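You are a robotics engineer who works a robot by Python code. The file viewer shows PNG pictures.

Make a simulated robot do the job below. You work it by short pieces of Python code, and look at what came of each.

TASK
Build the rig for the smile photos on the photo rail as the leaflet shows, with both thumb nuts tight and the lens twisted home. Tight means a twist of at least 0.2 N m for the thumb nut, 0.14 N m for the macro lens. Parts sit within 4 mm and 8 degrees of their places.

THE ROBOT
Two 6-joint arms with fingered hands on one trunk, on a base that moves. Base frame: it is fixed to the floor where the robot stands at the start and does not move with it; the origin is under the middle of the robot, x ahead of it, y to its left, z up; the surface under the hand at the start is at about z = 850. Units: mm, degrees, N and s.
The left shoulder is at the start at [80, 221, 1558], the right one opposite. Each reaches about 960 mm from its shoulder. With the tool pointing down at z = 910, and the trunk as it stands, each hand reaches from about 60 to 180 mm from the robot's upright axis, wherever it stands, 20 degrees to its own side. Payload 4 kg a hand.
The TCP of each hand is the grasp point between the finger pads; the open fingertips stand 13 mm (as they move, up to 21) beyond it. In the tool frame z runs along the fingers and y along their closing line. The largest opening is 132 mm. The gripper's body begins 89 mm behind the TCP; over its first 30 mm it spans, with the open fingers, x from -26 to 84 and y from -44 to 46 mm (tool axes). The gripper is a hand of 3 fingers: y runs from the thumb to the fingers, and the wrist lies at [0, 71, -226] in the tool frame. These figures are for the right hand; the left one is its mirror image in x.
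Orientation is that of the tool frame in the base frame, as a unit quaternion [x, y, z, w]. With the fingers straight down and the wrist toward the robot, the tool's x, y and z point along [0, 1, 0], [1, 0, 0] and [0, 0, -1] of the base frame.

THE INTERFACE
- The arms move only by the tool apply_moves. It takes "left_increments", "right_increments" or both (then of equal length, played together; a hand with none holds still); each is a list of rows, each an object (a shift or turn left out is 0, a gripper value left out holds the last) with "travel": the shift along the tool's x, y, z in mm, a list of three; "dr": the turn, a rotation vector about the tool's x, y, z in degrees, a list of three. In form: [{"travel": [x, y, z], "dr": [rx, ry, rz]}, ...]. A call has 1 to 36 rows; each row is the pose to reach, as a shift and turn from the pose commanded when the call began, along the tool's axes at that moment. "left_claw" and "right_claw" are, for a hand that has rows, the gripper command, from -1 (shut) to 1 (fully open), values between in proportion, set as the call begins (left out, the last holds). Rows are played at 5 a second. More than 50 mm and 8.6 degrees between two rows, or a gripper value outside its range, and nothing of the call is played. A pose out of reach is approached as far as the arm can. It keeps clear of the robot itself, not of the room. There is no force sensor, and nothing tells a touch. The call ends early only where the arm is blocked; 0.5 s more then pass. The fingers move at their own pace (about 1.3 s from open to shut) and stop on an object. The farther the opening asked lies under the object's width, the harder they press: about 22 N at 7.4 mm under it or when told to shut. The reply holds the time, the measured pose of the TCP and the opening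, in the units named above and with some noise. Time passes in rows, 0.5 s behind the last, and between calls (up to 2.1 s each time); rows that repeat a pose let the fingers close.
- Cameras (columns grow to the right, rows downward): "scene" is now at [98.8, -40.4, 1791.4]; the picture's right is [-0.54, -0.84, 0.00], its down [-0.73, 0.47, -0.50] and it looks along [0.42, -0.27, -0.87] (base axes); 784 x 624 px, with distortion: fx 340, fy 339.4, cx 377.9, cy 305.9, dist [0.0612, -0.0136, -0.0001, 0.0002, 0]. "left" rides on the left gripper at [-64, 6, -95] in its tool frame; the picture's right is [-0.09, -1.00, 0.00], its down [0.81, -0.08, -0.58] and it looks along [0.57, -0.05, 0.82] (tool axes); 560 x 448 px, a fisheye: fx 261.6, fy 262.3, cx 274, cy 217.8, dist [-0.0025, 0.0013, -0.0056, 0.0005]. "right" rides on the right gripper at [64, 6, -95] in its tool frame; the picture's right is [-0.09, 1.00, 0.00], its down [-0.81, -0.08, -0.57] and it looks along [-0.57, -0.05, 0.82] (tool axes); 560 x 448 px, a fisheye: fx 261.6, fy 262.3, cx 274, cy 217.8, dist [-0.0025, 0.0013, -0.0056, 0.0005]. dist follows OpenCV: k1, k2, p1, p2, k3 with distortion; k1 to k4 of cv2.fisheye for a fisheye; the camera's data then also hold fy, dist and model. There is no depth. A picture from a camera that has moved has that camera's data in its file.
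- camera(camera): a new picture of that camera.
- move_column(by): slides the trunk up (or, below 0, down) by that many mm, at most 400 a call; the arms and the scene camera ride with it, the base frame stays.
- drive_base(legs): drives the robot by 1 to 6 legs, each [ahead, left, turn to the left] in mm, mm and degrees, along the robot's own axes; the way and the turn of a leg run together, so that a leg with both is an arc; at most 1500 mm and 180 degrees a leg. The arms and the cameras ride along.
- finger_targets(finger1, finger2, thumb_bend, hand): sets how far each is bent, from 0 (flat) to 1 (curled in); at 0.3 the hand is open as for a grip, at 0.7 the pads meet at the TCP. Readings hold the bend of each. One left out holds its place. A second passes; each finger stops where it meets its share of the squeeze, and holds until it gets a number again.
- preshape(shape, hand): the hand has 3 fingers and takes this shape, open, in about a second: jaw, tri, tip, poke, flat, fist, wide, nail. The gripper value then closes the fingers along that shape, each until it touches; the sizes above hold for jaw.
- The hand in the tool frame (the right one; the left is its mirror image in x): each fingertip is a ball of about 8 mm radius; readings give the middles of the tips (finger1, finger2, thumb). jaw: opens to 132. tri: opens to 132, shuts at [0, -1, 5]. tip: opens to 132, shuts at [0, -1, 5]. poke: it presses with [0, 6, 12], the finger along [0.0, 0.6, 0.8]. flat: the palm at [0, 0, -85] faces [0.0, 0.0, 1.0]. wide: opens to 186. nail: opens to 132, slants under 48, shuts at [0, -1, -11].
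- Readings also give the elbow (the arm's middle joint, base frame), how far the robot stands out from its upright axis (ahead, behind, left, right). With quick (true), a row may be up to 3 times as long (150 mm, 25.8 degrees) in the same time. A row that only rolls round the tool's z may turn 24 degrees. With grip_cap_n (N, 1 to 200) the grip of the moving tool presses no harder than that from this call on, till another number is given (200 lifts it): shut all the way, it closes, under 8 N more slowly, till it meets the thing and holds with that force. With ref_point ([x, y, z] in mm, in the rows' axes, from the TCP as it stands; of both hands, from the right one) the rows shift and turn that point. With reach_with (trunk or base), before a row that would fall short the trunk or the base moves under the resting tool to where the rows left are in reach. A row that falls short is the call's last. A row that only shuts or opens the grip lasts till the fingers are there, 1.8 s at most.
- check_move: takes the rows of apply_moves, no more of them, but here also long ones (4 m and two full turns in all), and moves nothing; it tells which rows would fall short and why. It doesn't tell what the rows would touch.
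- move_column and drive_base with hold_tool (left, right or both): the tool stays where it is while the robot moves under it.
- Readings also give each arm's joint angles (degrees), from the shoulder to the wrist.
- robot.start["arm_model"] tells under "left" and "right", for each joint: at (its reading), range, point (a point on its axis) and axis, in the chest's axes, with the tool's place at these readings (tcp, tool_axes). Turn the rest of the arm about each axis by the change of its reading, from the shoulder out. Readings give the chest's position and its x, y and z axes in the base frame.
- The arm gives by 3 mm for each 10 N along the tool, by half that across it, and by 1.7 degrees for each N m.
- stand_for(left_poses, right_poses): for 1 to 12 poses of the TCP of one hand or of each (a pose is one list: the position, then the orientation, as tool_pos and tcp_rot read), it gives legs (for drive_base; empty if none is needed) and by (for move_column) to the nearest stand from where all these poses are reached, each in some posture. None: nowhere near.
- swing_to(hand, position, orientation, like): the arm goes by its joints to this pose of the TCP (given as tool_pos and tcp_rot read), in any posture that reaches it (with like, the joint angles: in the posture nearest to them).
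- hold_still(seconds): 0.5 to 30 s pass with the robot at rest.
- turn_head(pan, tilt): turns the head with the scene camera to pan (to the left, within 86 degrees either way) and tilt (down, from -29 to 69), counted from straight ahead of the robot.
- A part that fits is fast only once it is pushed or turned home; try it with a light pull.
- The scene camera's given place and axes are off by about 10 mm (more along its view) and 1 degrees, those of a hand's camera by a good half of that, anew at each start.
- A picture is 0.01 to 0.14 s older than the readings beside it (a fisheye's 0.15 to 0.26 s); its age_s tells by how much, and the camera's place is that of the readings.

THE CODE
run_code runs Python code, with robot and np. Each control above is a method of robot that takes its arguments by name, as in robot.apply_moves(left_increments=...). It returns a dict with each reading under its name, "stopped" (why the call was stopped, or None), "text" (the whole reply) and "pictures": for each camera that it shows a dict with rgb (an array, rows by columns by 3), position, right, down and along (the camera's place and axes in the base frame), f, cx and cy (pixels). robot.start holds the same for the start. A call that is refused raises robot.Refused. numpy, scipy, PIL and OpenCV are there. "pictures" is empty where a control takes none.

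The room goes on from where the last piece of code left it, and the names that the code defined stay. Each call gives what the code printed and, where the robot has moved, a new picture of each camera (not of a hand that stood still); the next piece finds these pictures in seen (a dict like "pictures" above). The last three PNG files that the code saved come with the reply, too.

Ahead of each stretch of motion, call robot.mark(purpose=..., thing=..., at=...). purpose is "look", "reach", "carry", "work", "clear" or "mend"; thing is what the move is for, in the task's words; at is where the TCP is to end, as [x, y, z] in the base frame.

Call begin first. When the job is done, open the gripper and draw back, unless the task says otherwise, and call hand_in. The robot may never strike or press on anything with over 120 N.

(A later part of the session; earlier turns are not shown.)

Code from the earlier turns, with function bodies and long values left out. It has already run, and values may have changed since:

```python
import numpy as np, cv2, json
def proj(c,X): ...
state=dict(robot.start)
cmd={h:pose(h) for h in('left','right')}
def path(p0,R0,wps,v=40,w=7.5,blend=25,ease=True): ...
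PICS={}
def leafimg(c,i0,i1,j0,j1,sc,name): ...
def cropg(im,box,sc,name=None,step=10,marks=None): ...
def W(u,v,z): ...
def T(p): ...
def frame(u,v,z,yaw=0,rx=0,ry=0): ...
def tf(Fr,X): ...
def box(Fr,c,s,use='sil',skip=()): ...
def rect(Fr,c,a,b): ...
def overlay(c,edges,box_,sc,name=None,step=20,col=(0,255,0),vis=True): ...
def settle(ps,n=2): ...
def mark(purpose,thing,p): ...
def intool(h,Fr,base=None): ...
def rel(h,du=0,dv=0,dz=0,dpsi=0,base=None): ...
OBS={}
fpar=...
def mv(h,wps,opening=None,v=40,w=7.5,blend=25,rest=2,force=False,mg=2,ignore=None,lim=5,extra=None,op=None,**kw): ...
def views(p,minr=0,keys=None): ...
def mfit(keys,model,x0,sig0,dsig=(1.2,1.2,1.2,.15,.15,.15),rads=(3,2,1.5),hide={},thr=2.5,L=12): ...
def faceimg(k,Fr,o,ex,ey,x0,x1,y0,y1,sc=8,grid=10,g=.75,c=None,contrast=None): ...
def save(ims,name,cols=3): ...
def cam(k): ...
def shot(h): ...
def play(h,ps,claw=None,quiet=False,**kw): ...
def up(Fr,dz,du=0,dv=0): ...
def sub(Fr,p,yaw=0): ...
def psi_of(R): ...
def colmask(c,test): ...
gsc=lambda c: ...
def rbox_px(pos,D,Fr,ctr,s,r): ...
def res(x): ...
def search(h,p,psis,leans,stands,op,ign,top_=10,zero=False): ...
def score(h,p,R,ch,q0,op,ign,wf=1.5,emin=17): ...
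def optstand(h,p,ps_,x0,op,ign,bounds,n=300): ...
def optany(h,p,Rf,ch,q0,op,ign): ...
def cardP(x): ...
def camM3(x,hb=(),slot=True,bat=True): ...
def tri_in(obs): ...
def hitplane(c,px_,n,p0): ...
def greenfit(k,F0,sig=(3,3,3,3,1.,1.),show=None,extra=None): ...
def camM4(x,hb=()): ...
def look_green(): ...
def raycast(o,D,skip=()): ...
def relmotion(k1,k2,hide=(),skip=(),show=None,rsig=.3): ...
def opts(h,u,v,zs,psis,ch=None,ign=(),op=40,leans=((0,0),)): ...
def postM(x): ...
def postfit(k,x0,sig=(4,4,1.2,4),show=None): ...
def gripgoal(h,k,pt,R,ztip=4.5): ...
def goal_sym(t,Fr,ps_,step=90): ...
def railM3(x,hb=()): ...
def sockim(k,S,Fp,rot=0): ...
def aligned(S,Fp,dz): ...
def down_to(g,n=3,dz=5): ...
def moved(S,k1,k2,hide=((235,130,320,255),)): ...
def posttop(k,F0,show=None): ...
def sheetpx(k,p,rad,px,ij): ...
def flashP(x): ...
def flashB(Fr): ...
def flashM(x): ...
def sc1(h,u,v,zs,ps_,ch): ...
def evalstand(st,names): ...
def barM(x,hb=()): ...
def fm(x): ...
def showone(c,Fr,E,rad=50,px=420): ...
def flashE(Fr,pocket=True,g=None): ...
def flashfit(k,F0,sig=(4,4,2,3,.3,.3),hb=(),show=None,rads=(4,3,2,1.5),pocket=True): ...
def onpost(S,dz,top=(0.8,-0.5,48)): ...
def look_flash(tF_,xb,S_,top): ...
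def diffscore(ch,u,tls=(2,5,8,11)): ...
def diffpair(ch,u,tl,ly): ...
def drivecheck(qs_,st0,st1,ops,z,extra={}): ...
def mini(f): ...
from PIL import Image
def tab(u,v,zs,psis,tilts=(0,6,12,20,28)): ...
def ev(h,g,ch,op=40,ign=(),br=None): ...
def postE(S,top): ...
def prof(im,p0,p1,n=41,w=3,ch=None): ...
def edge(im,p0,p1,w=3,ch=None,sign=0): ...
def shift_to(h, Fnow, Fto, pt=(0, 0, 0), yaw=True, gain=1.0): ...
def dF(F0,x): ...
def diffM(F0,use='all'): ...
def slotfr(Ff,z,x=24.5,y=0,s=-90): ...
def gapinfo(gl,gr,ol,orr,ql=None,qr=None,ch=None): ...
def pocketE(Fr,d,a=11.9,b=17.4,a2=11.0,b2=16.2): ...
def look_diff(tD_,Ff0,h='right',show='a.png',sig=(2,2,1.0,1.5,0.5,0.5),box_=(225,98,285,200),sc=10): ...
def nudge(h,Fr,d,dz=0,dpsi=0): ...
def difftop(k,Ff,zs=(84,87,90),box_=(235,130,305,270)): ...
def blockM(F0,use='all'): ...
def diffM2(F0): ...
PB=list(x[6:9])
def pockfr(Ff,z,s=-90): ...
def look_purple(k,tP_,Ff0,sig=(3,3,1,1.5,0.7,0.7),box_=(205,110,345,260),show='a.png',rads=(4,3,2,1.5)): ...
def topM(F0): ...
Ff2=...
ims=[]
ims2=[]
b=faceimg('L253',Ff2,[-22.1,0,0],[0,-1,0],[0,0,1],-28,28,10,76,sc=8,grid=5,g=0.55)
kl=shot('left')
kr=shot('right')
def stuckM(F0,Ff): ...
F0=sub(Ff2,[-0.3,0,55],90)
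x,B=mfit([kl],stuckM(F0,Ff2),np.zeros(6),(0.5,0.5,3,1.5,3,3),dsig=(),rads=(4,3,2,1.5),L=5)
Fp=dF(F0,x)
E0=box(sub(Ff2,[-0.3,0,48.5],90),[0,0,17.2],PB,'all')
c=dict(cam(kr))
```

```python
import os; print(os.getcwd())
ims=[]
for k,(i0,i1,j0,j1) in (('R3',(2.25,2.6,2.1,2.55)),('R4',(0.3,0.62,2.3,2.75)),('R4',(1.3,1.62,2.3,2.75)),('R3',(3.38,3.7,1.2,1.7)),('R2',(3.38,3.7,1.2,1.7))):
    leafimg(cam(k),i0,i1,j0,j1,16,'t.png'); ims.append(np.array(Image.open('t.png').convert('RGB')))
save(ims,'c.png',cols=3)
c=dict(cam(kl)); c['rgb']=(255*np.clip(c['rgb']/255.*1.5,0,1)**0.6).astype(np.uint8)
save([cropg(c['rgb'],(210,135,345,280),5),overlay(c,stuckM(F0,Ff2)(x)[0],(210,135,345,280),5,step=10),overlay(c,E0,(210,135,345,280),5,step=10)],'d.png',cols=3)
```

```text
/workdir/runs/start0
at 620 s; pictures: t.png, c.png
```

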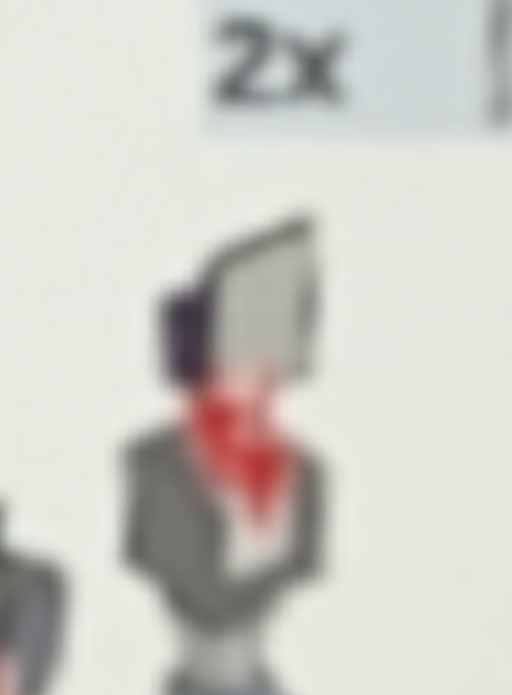

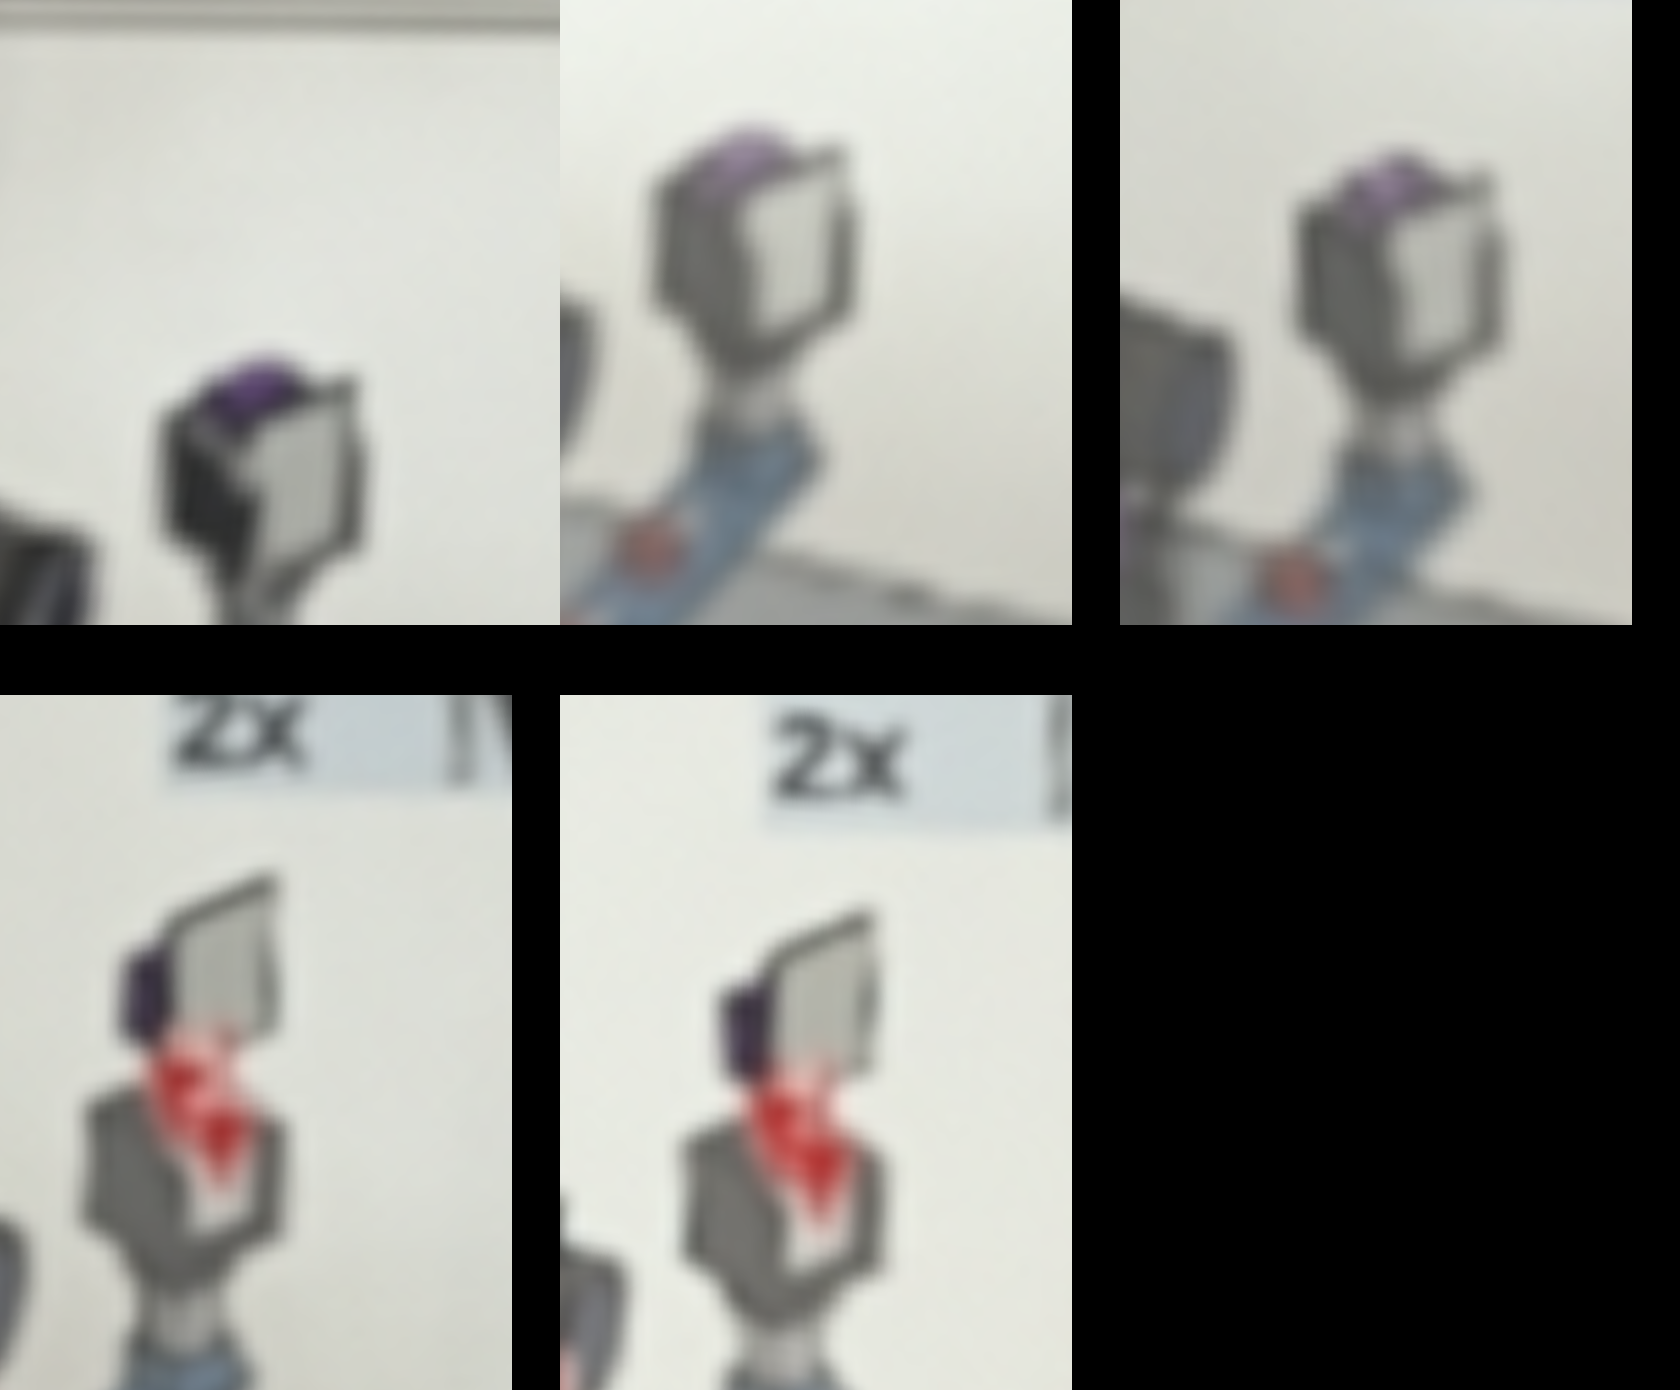

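```python
tB=intool('left',Fp,PICS[kl]['base']); top_t=tB[0]+tB[1]@[0,0,34.4]; print(top_t)
gtop=gripgoal('left',kl,tf(Fp,np.array([0,0,34.4]))+Ff2[1]@np.array([-0.5,0,0]),cmd['left'][1],ztip=12.3)
print(T(gtop[0]),T(cmd['left'][0]))
mark('work','press the purple block home in the far flash head',gtop[0]+W(0,0,-7))
mv('left',[(cmd['left'][0]+W(0,0,14),cmd['left'][1]),up(gtop,5)],v=12,rest=0,blend=3)
ps=[up(gtop,5)]*3+path(*up(gtop,5),[up(gtop,-7)],v=3)
play('left',settle(ps,2),claw=-1)
kl=shot('left'); print(state['left_fingertips'])
```

```text
[-0.3  2.7 -6.1]
[-161.9  662.3 1025.9] [-161.1  662.3 1007.4]
left t 621.1 T [-160.9  661.2 1030.1] d [ 1.  -1.  -0.8] w 47.0 mg 19.1
left t 625.5 pos [ 676.9  -56.6 1020.7] d_cmd [-2.3  2.4  1.8] rot_err [-0.1 -0.1  0.1] w 0.0 stopped None q [  0.4  -1.5   0.  118.8  16.4 -88.6 152.4]
L256
[[-12.1, 2.5, 3.8], [11.4, 3.5, 4.2], [-0.9, -2.9, 1.7]]
at 626 s; pictures: scene, left
```

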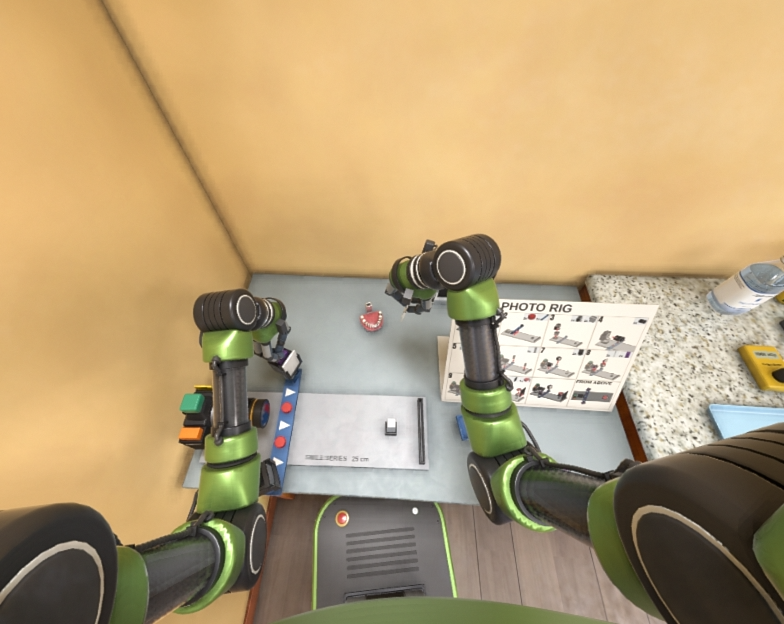

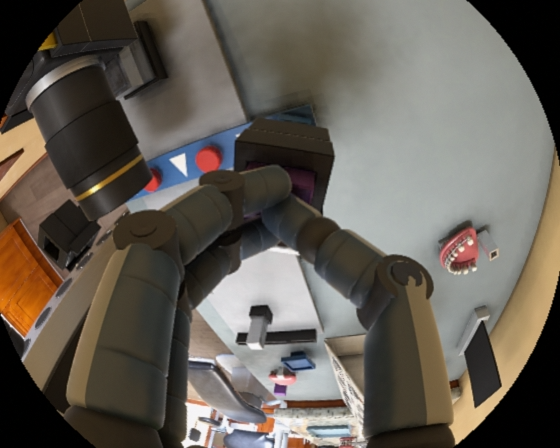

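```python
def blockh(k,Ff0,name='a.png'):
    Ff,t=flashfit(k,Ff0,sig=(2,2,1,1,0.7,0.7),hb=[(Ff0,[0,0,72],np.array([24,34,30.])),(Ff0,[24.3,0,54],np.array([5,47,66.]))],pocket=False)
    a=faceimg(k,Ff,[-10.8,0,69.7],[0,-1,0],[0,0,1],-28,28,-8,32,sc=12,grid=5,g=0.5)
    c=dict(cam(k)); c['rgb']=(255*np.clip(c['rgb']/255.*1.8,0,1)**0.6).astype(np.uint8)
    save([a,overlay(c,flashE(Ff)[0][:6],(220,105,345,265),5,step=10)],name,cols=2); return Ff
Ff3=blockh(kl,Ff2)
```

```text
n,med px [(65, 0.09)]
x [-0.2 -1.1 -0.2 -0.2  0.   0. ]
sd [0.2 0.3 0.2 0.3 0.3 0.3]
pose [-162.3  655.9  924.6  -23.4   -0.5   -0.5] in hand [ 3.  -9.7 95.8]
at 626 s; pictures: a.png
```

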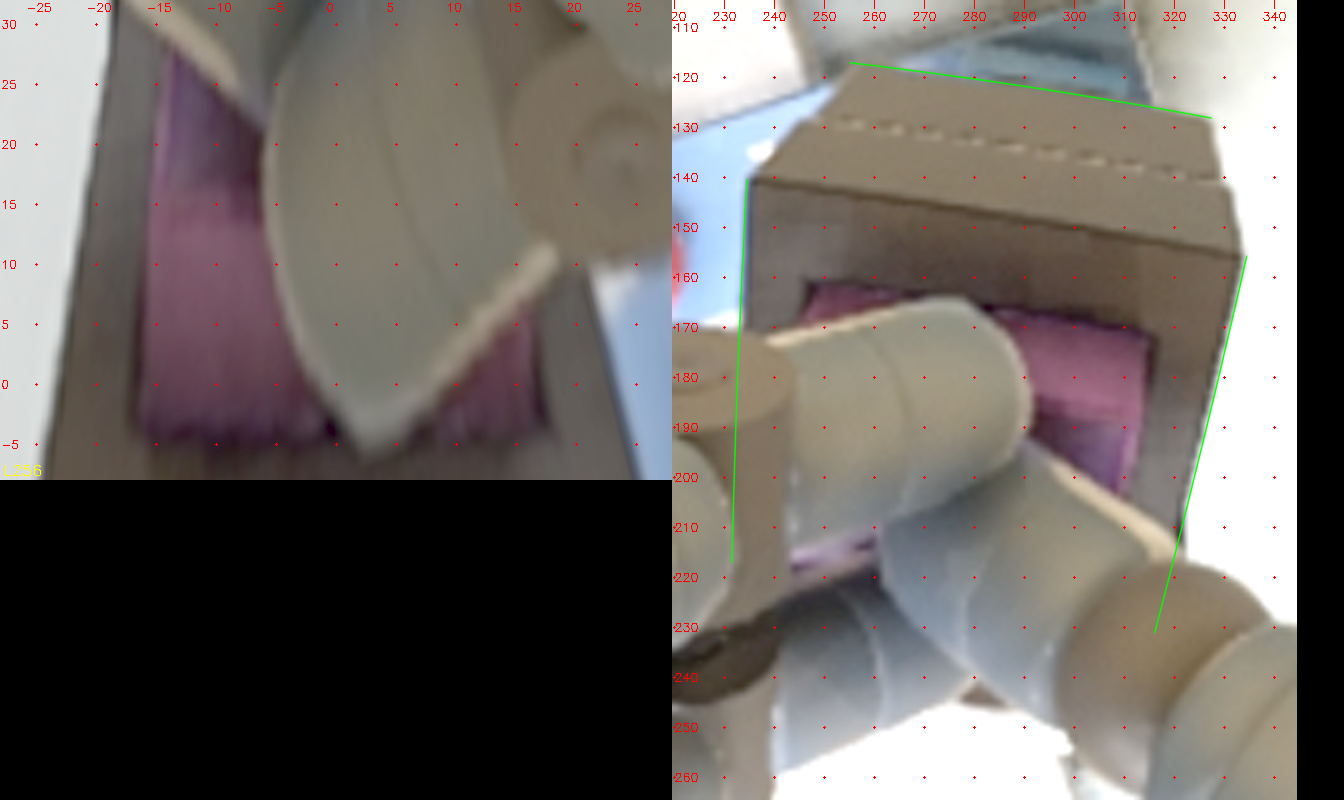

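```python
mv('left',[rel('left',dz=-5)],v=2.5,rest=2)
kl=shot('left'); print(state['left_fingertips'])
Ff3=blockh(kl,Ff3)
```

```text
left t 626.8 T [-161.8  661.8 1018.6] d [ 0.1 -0.5  4.7] w 0.0 mg 19.7
L257
[[-12.1, 2.5, 3.8], [11.4, 3.5, 4.2], [-0.1, -2.1, 1.6]]
n,med px [(66, 0.12)]
x [ 1.1  2.4 -0.4  0.1 -0.1 -0.1]
sd [0.2 0.3 0.2 0.2 0.3 0.3]
pose [-160.4  657.6  924.2  -23.3   -0.6   -0.6] in hand [ 3.1 -9.1 94.4]
at 627 s; pictures: scene, a.png
```

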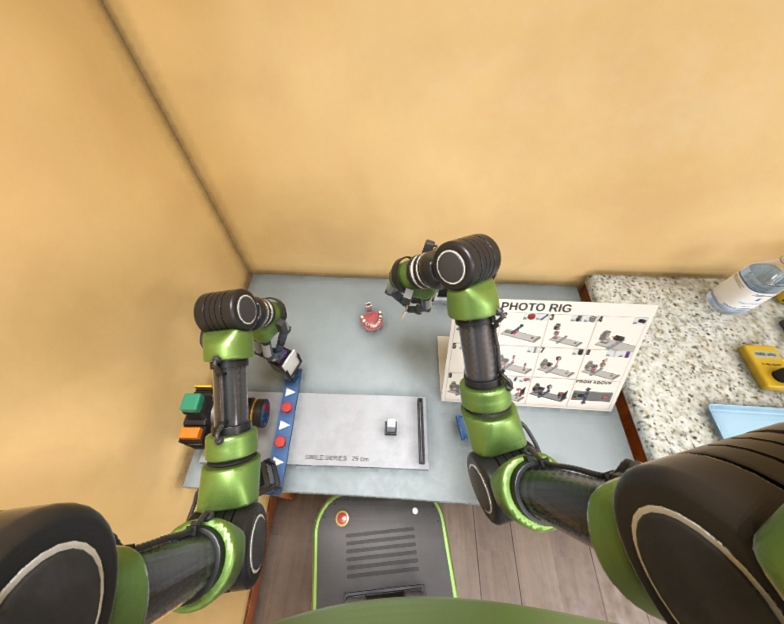

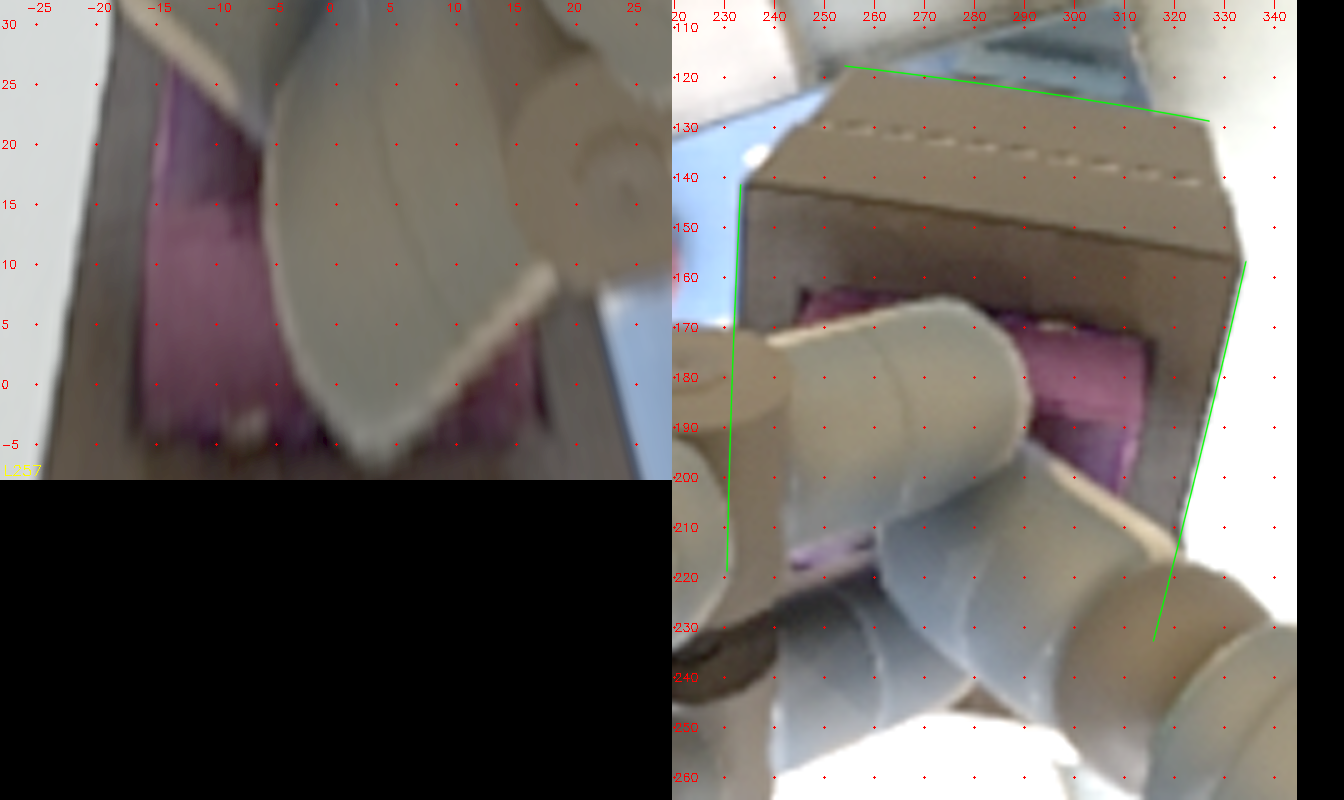

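```python
import types
names=[n for n,v in globals().items() if not n.startswith('_') and not isinstance(v,(types.FunctionType,types.ModuleType,type)) and n.isupper()]
for n in names:
    v=globals()[n]
    s=repr(v)
    if len(s)<420 and n not in('PICS','LOG','OBS'):
        if isinstance(v,tuple) and len(v)==2 and getattr(v[1],'shape',None)==(3,3): s='frame '+str(fpar(v))
        print(n,s.replace('\n',' '))
for n in ('battery','card','trigger','camera','camtop','shoe','cammain','riser','camfoot'): print(n,fpar(OBS[n][0]),OBS[n][1])
```

```text
.1,  0.2,  0.1, -0. , -0. , -0.5, -0.6, -0. , -0.3,  0. ,        -0.2, -4.2,  0.5, -0. ,  0. , -0. ])
LS {'R1': array([ -5.2, -11.2,   0.1,   0. ,   0. ,   0. ]), 'R2': array([ -2.4, -10.4,   1.1,  -0. ,  -0. ,   0.3]), 'R3': array([-3.6,  1.5, -6.8,  0.6,  2. , -0. ]), 'R4': array([ 3.6, 10.9,  0.4,  0. ,  0. ,  0. ])}
TA np.float64(-0.32637657012293964)
EV array([ 0.9, -0.3,  0. ])
EU array([-0.3, -0.9,  0. ])
EZ array([0., 0., 1.])
RES {'left': [], 'right': []}
STAND [8]
MOUNT {'left': (array([-60.7,   7. , -88. ]), array([[-0.1,  0.8,  0.6],        [-1. , -0.1, -0.1],        [ 0. , -0.6,  0.8]])), 'right': (array([  68.3,    6.9, -100.4]), array([[-0.1, -0.8, -0.6],        [ 1. , -0.1, -0.1],        [-0. , -0.6,  0.8]]))}
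BE [(0, -1, -1), (0, -1, 1), (0, 1, -1), (0, 1, 1), (1, -1, -1), (1, -1, 1), (1, 1, -1), (1, 1, 1), (2, -1, -1), (2, -1, 1), (2, 1, -1), (2, 1, 1)]
D0 {'L0': array([-2.5,  0.5,  0.5,  0. ,  0. ,  0.1]), 'L1': array([-2.5,  0.5,  0.5,  0. ,  0. ,  0.1]), 'L2': array([0., 0., 0., 0., 0., 0.]), 'R0': array([ 0. , -1. ,  1.8,  0. ,  0. ,  0. ]), 'R4': array([ 0. , -1. ,  1.8,  0. ,  0. ,  0. ]), 'R5': array([ 0. , -1. ,  1.8,  0. ,  0. ,  0. ]), 'R6': array([0., 0., 0., 0., 0., 0.])}
M {'left': (array([-60.7,   7. , -88. ]), array([[-0.1,  0.8,  0.6],        [-1. , -0.1, -0.1],        [ 0. , -0.6,  0.8]])), 'right': (array([  68.3,    6.9, -100.4]), array([[-0.1, -0.8, -0.6],        [ 1. , -0.1, -0.1],        [-0. , -0.6,  0.8]]))}
ONES array([[1, 1, 1, ..., 1, 1, 1],        [1, 1, 1, ..., 1, 1, 1],        [1, 1, 1, ..., 1, 1, 1],        ...,        [1, 1, 1, ..., 1, 1, 1],        [1, 1, 1, ..., 1, 1, 1],        [1, 1, 1, ..., 1, 1, 1]], shape=(448, 560), dtype=uint8)
FRAIL frame [-72.2 531.6 865.6   1.1   0.    0. ]
BAR array([-31. , 933.5, 859.6,  -2.5, 292.5,  37.9,   7.5,  39.9,   3.5,  82. ,  11.1,  12.1, -14.3, 124.6,  24.6,  19.6,  20.4,  20.3])
OFF {'left': array([-0.2, -0.5,  1.5]), 'right': array([-0.2, -0.5,  1.5])}
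BARP array([-33.5, 933.4, 859.2,  -2.4,   0.6,  -0.1])
ZT 851.8
FB frame [-299.5  476.   992.4 -177.4    0.7   -3.6]
SR frame [104.3 536.7 885.8   1.4   0.    0. ]
RR array([[-0.7, -0.7,  0.2],        [-0.7,  0.7,  0.2],        [-0.3,  0. , -1. ]])
RN array([[-1. , -0.3,  0. ],        [-0.3,  1. ,  0. ],        [-0. ,  0. , -1. ]])
R0_ array([[-0.7, -0.7,  0.2],        [-0.7,  0.7,  0.2],        [-0.2, -0. , -1. ]])
BT frame [   0.2   -0.5  -16.   109.7 -179.5    0. ]
NUT1 array([-96.4, 845.4, 852.6,  12.9,  10.9])
NUT2 array([208.8, 871.7])
NL array([ 0.1,  2.6, 13. ])
STUDB array([39.6, -0. ,  9.5])
NA array([589.9, -35.2, 887.4])
FBAR frame [-155.2  531.1  873.6   91.1    0.     0. ]
SF frame [-158.2  654.9  894.   -23.2    0.     0. ]
SN frame [-152.1  405.8  894.    26.     0.     0. ]
S_ array([5. , 5. , 2. , 5. , 2. , 5. , 2. , 2. , 5. , 1.5, 1.5, 1.5, 1.5, 1.5, 1.5, 1.5, 1.5, 1.5])
RB array([[ 220.5, -344.2, 1583.5,   58. ],        [ 236.3, -330.3, 1491.6,   57.2],        [ 252.1, -316.4, 1399.7,   56.5],        ...,        [ 528.3,   25.4,  898.6,    9. ],        [ 525.5,   17.9,  891.1,    8.5],        [ 522.6,   10.4,  883.6,    8. ]], shape=(2562, 4))
NR array([ 0. ,  0.4, 13. ])
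R1_ array([[ 1. ,  0.1,  0. ],        [ 0.1, -1. ,  0. ],        [ 0. ,  0. , -1. ]])
P3 array([[ 527.3,  177.6,  865.6],        [ 526.1, -381.7,  865.6],        [ 602.4,   57.9,  883.6],        [ 577.5,  136.8,  883.6],        [ 799.3, -146.6,  914.8],        [ 779.1,  -65.9,  914.8],        [ 513.6,  -10.9,  889.6],        [ 635.9, -471. , 1089.6],        [ 512.9, -432.9,  862.7],        [ 394.3, -814.9,  862.7],        [ 517.3, -853.1, 1089.6]])
P2 array([[221.7, 496.4],        [428.2, 403.8],        [263.5, 442.9],        [232. , 467. ],        [314.9, 344.6],        [289.4, 361.4],        [297.9, 465.5],        [448.8, 321.7],        [444.9, 402.3],        [592.3, 392. ],        [618.8, 309.1]])
SC array([ 11.8, -16.6,   9.9,  -0.3,  -1.4,  -0.2])
F0 frame [-162.3  657.6  979.8   66.8   -0.5    0.5]
AX array([569.9,  34.1, 973.1])
RS [60, 40, 46, 68, 48, 63, 61.6, 41.6, 51, 0]
RIS {'a': 67.2, 'b': 47.2}
FRIS frame [-281.3  527.   866.     1.2    0.     0. ]
RC array([[ 1. , -0.2,  0. ],        [-0.2, -1. ,  0. ],        [ 0. ,  0. , -1. ]])
CB {'t': 22.9, 'yw0': -66.0, 'yw1': -35.9, 'zw': 88.4, 'zb': 13.5, 'yc1': 47.4, 'hs': 12.5, 'zh': 114.9, 'xh': 0.6, 'xf': 48.7, 'zf': 12.5, 'xr': 32.4, 'za': 56.0}
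FCT frame [-300.7  526.6  917.     1.2    0.     0. ]
F0_ frame [-295.8  875.9  852.5    7.6    0.1    0.2]
FCAM frame [-300.6  527.2  917.8    2.6    0.     0. ]
AXC array([585.2,  84.6, 975. ])
X0 array([573. , 535. ,  23.5, 100. ,  29. ,  93. ,  31. ,  26. ,  60. ,   0. ,   0. ,   0. ,   0. ,   0. ,   0. ,   0. ,   0. ,   0. ])
LN [np.float64(24.099296786079115), np.float64(99.98815587977724), np.float64(30.742597989965887), np.float64(94.02356371702523), np.float64(32.53958319816586), np.float64(25.999906882479767), np.float64(64.03628433981956)]
RW array([[ 1. , -0.3,  0. ],        [-0.3, -1. ,  0. ],        [ 0. ,  0. , -1. ]])
RL0 array([[ 0.9, -0.2, -0.3],        [-0.3,  0.1, -0.9],        [ 0.2,  1. ,  0. ]])
RR0 array([[-0.8, -0.5,  0.3],        [ 0.3,  0.2,  0.9],        [-0.5,  0.9,  0. ]])
RG [-0.15, -1.0]
RGS [0.3, 0.3, 0.1, 0.1]
PHI [55.0]
AXD array([-0.3, -1. ,  0. ])
RO array([[-0.6,  0.8,  0. ],        [ 0.8,  0.6,  0. ],        [ 0. ,  0. , -1. ]])
BAT [35.5, 19.8, 50.7]
FC frame [-298.7  528.3  919.     2.9   -0.2    0.6]
FC2 frame [-301.4  524.8  916.4    2.8   -0.5    0.4]
S frame [-156.8  654.4  894.   -23.2    0.     0. ]
FC3 frame [-301.4  525.8  916.2    3.1   -0.7    0.3]
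SK ['S0', 'S1', 'S2', 'S3', 'S4', 'S5', 'S6', 'S7', 'S8', 'S9', 'S10', 'S117', 'S124']
RY array([[ 0.3,  0.9,  0.2],        [ 0.9, -0.3, -0.1],        [-0. ,  0.2, -1. ]])
YC [35.6, 3.3, 42.0]
FH frame [628.5 893.  917.    0.    0.    0. ]
GR [32.3, 32.3, 22.0]
FG frame [-298.3  527.2 1047.6   92.2   -0.3    0.3]
PS [19.9, 19.9, 66.2]
RL1 array([[ 0.5,  0.9,  0.1],        [ 0.9, -0.5,  0. ],        [ 0.1,  0.1, -1. ]])
F3 frame [ 107.8  536.3  867.5 -178.8   -0.1    1.3]
F1 frame [-158.8  655.5  874.9 -113.5    0.1   -0.2]
FRL frame [-72.3 532.4 865.6   1.4   0.    0. ]
FL {'a': 22.11513165321531, 'b': 23.625131114281356, 'zt': 69.73572682844775, 'zb': 18.316670977255146, 'pa': 11.874221038852994, 'pb': 17.361163584752646, 'px': 0.39901149656762486, 'ry': 26.6173461440426, 'rx': 29.48972945557558, 'rzt': 63.86667977453079, 'rzb': 18.467391079308374, 'cs': 13.996165362052388, 'r0': 18.05658909530423, 'cx': 3.253667379741732}
QREST array([   0.,  -53.,    0.,  133.,  -35.,  -80., -100.])
N_ (205, -60, 15)
F2 frame [-150.5  406.2  876.7  115.1    0.1    0. ]
TOPN array([ 0.8,  0. , 47.5])
FN frame [-153.3  404.8  923.    26.3    0.     0. ]
F_ (105, 232, 8)
DF [np.float64(46.30121295895181), np.float64(3.9432031579771714), np.float64(65.33451916406197)]
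FF frame [-160.4  655.3  923.2  -23.5   -0.8   -1.3]
S4 frame [-157.8  654.9  894.8  -22.9   -0.1    1.1]
DF2 [np.float64(46.30121295895181), np.float64(3.9432031579771714), np.float64(65.33451916406197)]
RP array([[-1. ,  0.3,  0. ],        [ 0.3,  0.9,  0.1],        [ 0. ,  0.1, -1. ]])
PB [np.float64(31.335978093998406), np.float64(21.324859252011645), np.float64(34.36767202518778)]
FP frame [-246.4  765.2  853.8    1.1   -0.1   -0.4]
FD2 frame [559.6 892.6 854.8  -1.1   1.8   0.1]
battery [-298.3  476.3 1013.8    2.6    0.     0. ] [17.8  9.9  8. ]
card [-302.5  569.2 1015.5    2.6    0.     0. ] [17.8  1.6  9.3]
trigger [-300.   527.2 1046.5    2.6    0.     0. ] [16.1 16.1 11. ]
camera [-300.2  517.9  968.7    2.6    0.     0. ] [22.9 56.9 37.5]
camtop [-302.6  527.1 1018.8    2.6    0.     0. ] [23. 20.  8.]
shoe [-300.   527.2 1027.8    2.6    0.     0. ] [12.5 12.5  4.9]
cammain [-300.6  527.2  970.8    2.6    0.     0. ] [22.9 35.9 40. ]
riser [-281.3  527.   897.5    1.2    0.     0. ] [33.6 23.6 31.5]
camfoot [-281.2  527.2  923.5    1.9    0.     0. ] [30. 20.  6.]
at 627 s; pictures: none, as the robot has not moved
```

```python
print(mini(views))
for k,c in PICS.items():
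    if k[0] in 'LR' and k[1:].isdigit() and int(k[1:])>=118 and int(k[1:])<200:
        p=T(c['position']); 
        if np.linalg.norm(p-np.array([-300,527,1010]))<260: print(k,p.round(0),T(c['base'][0]).round(1),round(psi_of(c['base'][1])),'dz',round(T(c['base'][0])[2]-T(c['cmd'][0])[2],1))
```

```text
l0 →out; keys J PICS FOR →k; k 0 [] 'S' bool(==) J k 'R4old' bool(==) J J cam k (1) →c; proj c np .array p l1 (1) (2) 0 [] →uv; np .isfinite uv (1) .all (0) J J 15 uv 0 [] bool(<) J 545 bool(<) J J J 15 uv 1 [] bool(<) J 433 bool(<) J J J np .hypot uv 0 [] 274 - uv 1 [] 218 - (2) 265 bool(>) J J PICS k [] .get 'mask' (1) →m; m J m int uv 1 [] (1) int uv 0 [] (1) t2 [] 0 bool(==) J J p, c 'position' [] - →d, out; .append k int np .linalg .norm d (1) (1) tuple uv .round (0) .astype int (1) (1) tuple T c 'position' [] (1) .round (0) .astype int (1) (1) PICS k [] .get 'stand' (1) t5 (1) J sorted out <fn> ('key',) (2) RET ; Exception J →e; None →e; J None →e;
L119 [-296.  429. 1105.] [-298.1  509.8 1023.6] -88 dz 1.0
L120 [-297.  432. 1097.] [-298.3  513.5 1016. ] -88 dz 1.9
L121 [-296.  418. 1087.] [-297.7  500.5 1008.2] -88 dz 7.1
L122 [-294.  420. 1089.] [-295.7  500.6 1007.9] -88 dz 1.8
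L128 [ -97.  516. 1132.] [ -24.8  577.1 1066.3] -119 dz -1.5
L130 [-136.  502. 1108.] [ -40.6  564.9 1113.5] 180 dz -1.5
L133 [-136.  500. 1108.] [ -40.4  564.2 1113.8] 179 dz -1.2
L134 [-293.  414. 1126.] [-300.3  477.9 1031.4] -89 dz -1.6
R135 [-67. 484. 934.] [-162.3  530.5  974.8] -179 dz -2.2
L136 [-291.  413. 1090.] [-298.5  476.1  994.6] -88 dz -4.5
R137 [-67. 484. 934.] [-162.7  530.4  974.4] -179 dz -2.6
R138 [-102.  486.  927.] [-197.   532.9  970.8] -177 dz -2.0
L139 [-291.  413. 1090.] [-298.6  476.2  994.6] -88 dz -4.5
R140 [-111.  485.  928.] [-205.3  530.5  971.5] -177 dz -1.8
L141 [-291.  413. 1090.] [-298.6  476.2  994.6] -88 dz -4.5
R142 [-117.  485.  925.] [-212.5  531.   968.9] -177 dz -3.2
L143 [-291.  413. 1090.] [-298.6  476.2  994.6] -88 dz -4.5
R144 [-117.  485.  925.] [-212.5  531.   968.9] -177 dz -3.2
L145 [-291.  413. 1090.] [-298.6  476.2  994.6] -88 dz -4.5
R146 [-119.  468.  957.] [-213.6  530.3  969.3] -175 dz -2.2
L147 [-290.  412. 1089.] [-298.   475.9  994.6] -88 dz -4.6
R148 [-120.  472.  996.] [-213.8  529.1  969. ] -1 dz -2.6
L149 [-291.  413. 1089.] [-298.2  476.   994.7] -88 dz -4.5
R150 [-121.  495. 1028.] [-215.4  527.9  973.1] 0 dz 0.4
L151 [-291.  413. 1090.] [-298.1  476.5  995.4] -88 dz -3.8
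R152 [ -57.  499. 1027.] [-149.8  530.4  970.1] 0 dz -3.6
L153 [-292.  414. 1090.] [-298.8  476.7  995. ] -88 dz -4.1
R156 [-237.  479. 1160.] [-299.3  478.9 1064.8] -179 dz -0.5
R157 [-231.  473. 1150.] [-294.6  475.3 1054.9] -178 dz -1.7
R158 [-232.  475. 1133.] [-295.5  477.8 1038.1] -178 dz -0.9
R159 [-232.  476. 1133.] [-294.8  478.5 1038.1] -178 dz -0.9
R167 [-241.  584. 1196.] [-302.5  571.1 1101.6] -178 dz -1.5
R169 [-235.  582. 1142.] [-299.3  569.1 1048.3] -177 dz -1.2
R170 [-238.  586. 1140.] [-302.1  572.1 1046.5] -177 dz 1.4
R171 [-238.  584. 1133.] [-300.9  569.6 1039.5] -177 dz -2.5
R172 [-239.  584. 1128.] [-302.3  570.4 1035.3] -177 dz -2.7
R176 [-241.  526. 1169.] [-303.6  525.5 1074.2] -177 dz -2.7
R177 [-237.  529. 1161.] [-299.1  528.8 1065.8] -177 dz -2.1
R178 [-236.  528. 1153.] [-299.   527.5 1058.8] -177 dz -1.6
R179 [-237.  529. 1150.] [-299.9  528.4 1054.5] -177 dz -2.8
R180 [-238.  528. 1148.] [-299.2  528.  1053.6] -177 dz -2.2
L182 [-238.  751. 1040.] [-308.1  765.2  951.1] -12 dz -0.9
L184 [-240.  749. 1001.] [-310.3  762.7  912. ] -11 dz 0.8
L186 [-240.  749. 1000.] [-310.2  762.8  911.5] -11 dz 0.3
L188 [-186.  590. 1056.] [-159.1  655.5  966. ] -112 dz -0.6
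L190 [-186.  590. 1046.] [-158.4  655.7  957.4] -112 dz 0.2
L192 [-184.  592. 1037.] [-157.5  657.8  946.9] -113 dz 0.3
L194 [-185.  591. 1024.] [-158.3  656.8  934.7] -113 dz 1.6
L196 [-186.  591. 1022.] [-158.8  657.7  933. ] -113 dz -0.1
at 627 s; pictures: none, as the robot has not moved
```

```python
ims=[]
for k in ('R156','R157','R158','R159','R169','R170','R171','R172','R177','R178','R179','R180'):
    im=(255*np.clip(cam(k)['rgb']/255.*1.4,0,1)**0.6).astype(np.uint8)
    a=cv2.resize(im[70:290,170:390],None,fx=2,fy=2,interpolation=cv2.INTER_CUBIC).copy(); cv2.putText(a,k,(5,20),0,0.7,(255,255,0),2); ims.append(a)
save(ims,'a.png',cols=4)
```

```text
at 627 s; pictures: a.png
```

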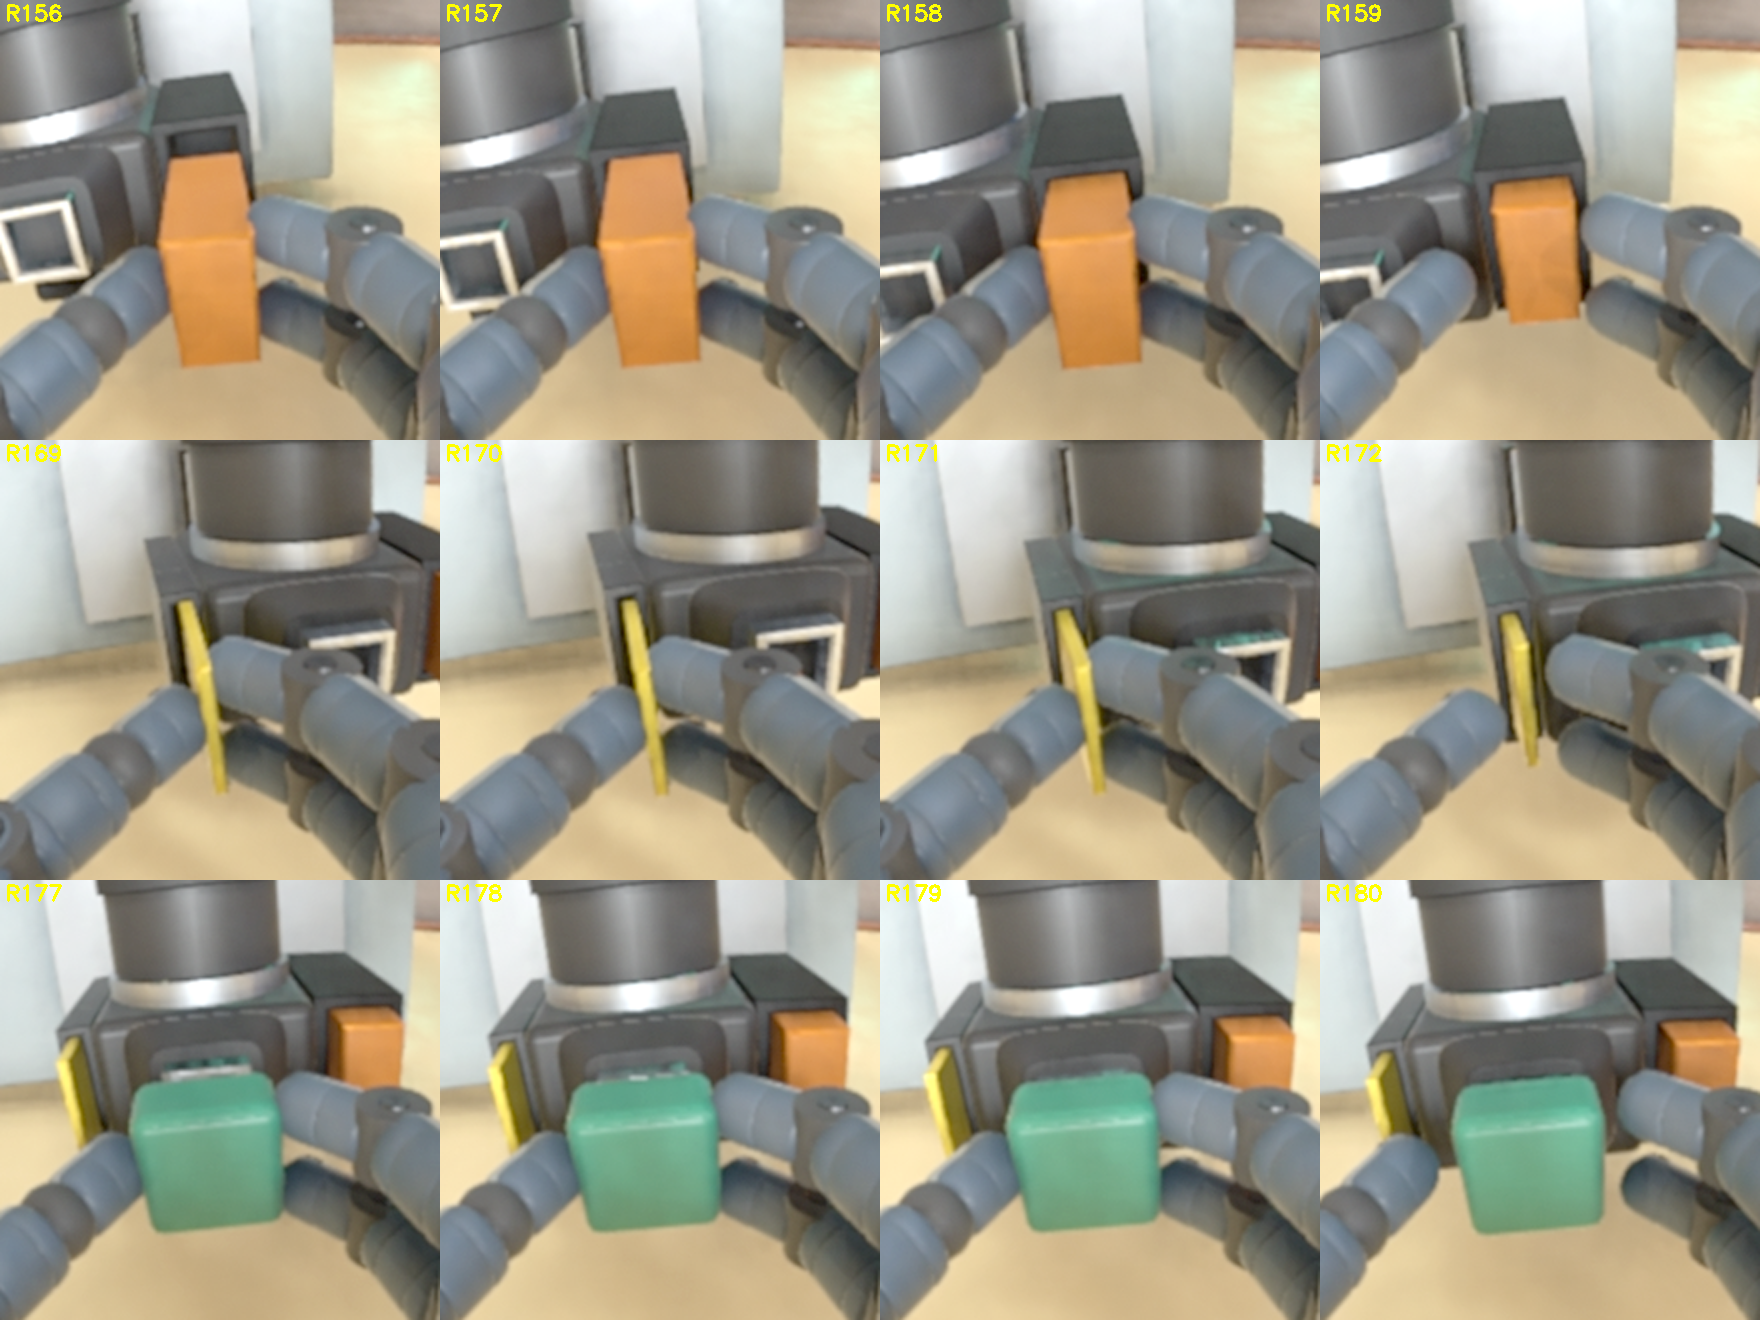

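```python
ims=[]
FCx=frame(-300.6,527.2,917.8,2.6)
for k in ('R142','R146','R148','R150','R152','R158','R171','R177'):
    ims.append(faceimg(k,FCx,[22.9,0,0],[0,1,0],[0,0,1],-75,60,5,145,sc=3.3,grid=10,g=0.5))
save(ims,'a.png',cols=4)
ims=[]
for k in ('L119','L120','L122','L134','L136','L153'):
    ims.append(faceimg(k,FCx,[0,-66,0],[1,0,0],[0,0,1],-35,35,5,110,sc=5,grid=10,g=0.5))
save(ims,'b.png',cols=3)
```

```text
at 627 s; pictures: a.png, b.png
```

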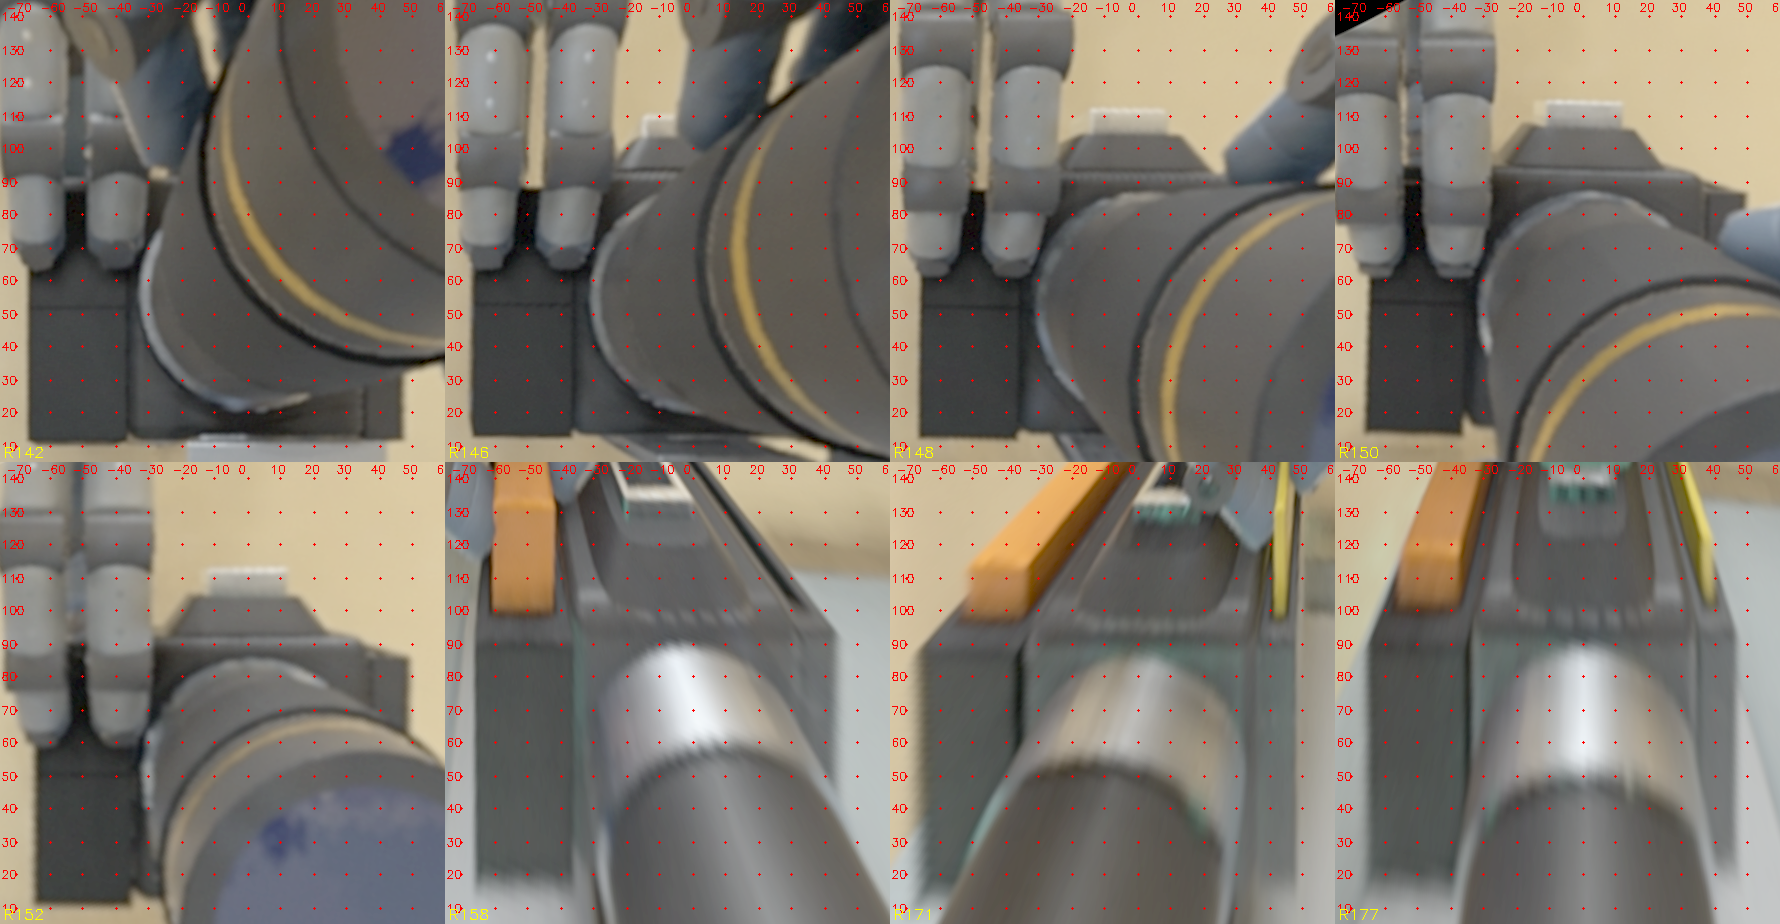

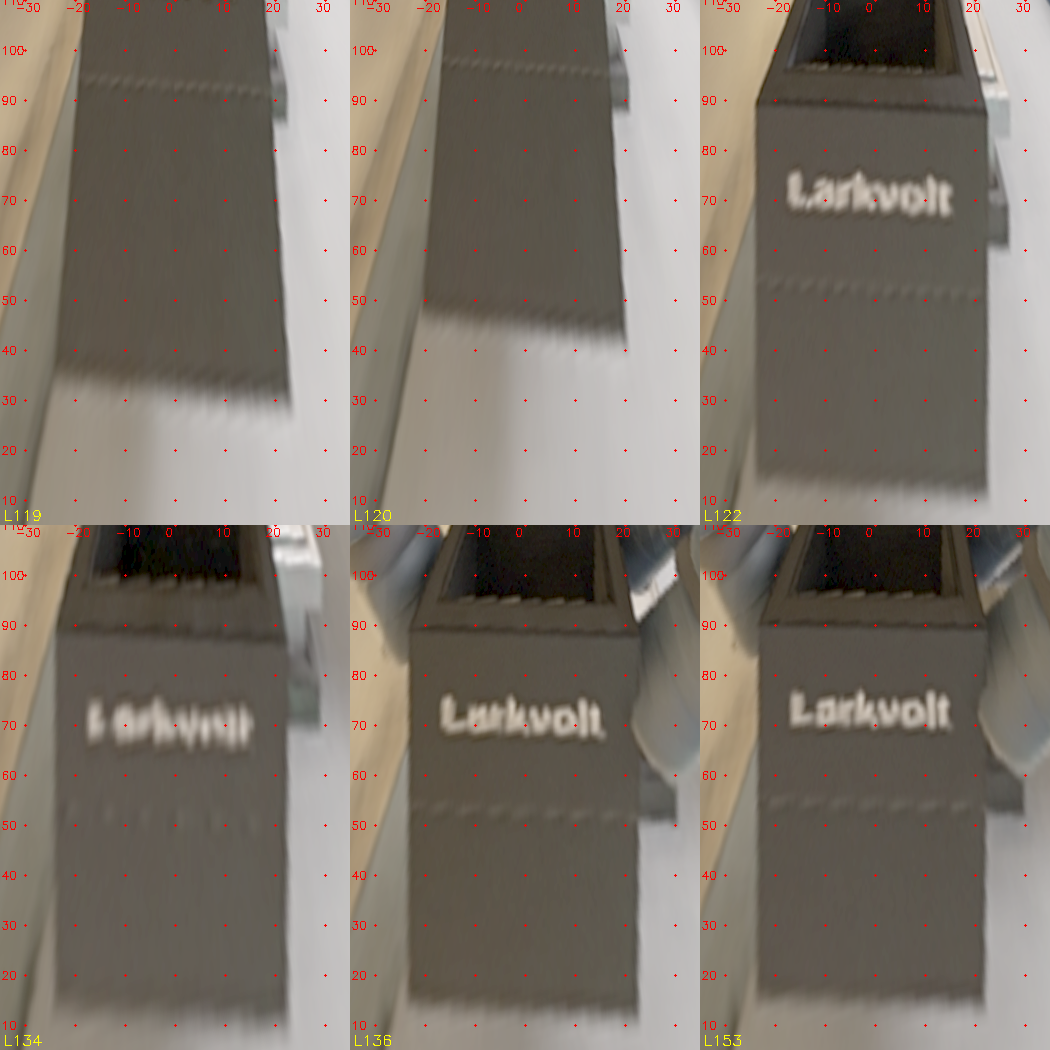

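```python
vs=views(tf(FCx,np.array([0,20,110.])))
print([(v[0],v[1],tuple(int(a) for a in v[3])) for v in vs if int(v[0][1:])>=181][:30])
vs=views(tf(FCx,np.array([10,47,65.])))
print([(v[0],v[1],tuple(int(a) for a in v[3])) for v in vs if 122<=int(v[0][1:]) and v[3][1]>575][:30])
```

```text
[('L233', 165, (-329, 563, 1191)), ('L235', 165, (-329, 563, 1191)), ('L237', 165, (-328, 563, 1191)), ('L239', 165, (-328, 563, 1191)), ('L242', 165, (-328, 563, 1191)), ('R212', 249, (-90, 429, 1088)), ('R213', 249, (-90, 429, 1088)), ('R211', 251, (-90, 430, 1097)), ('R209', 254, (-93, 428, 1114)), ('R210', 254, (-91, 429, 1109)), ('R250', 556, (157, 777, 1245)), ('R255', 556, (157, 777, 1245))]
[('R172', 163, (-234, 584, 1135)), ('R171', 167, (-232, 583, 1139)), ('R170', 173, (-233, 585, 1146)), ('R169', 176, (-231, 582, 1148)), ('L249', 194, (-213, 683, 1123)), ('R167', 226, (-235, 583, 1202)), ('R250', 558, (157, 777, 1245)), ('R255', 558, (157, 777, 1245))]
at 627 s; pictures: none, as the robot has not moved
```

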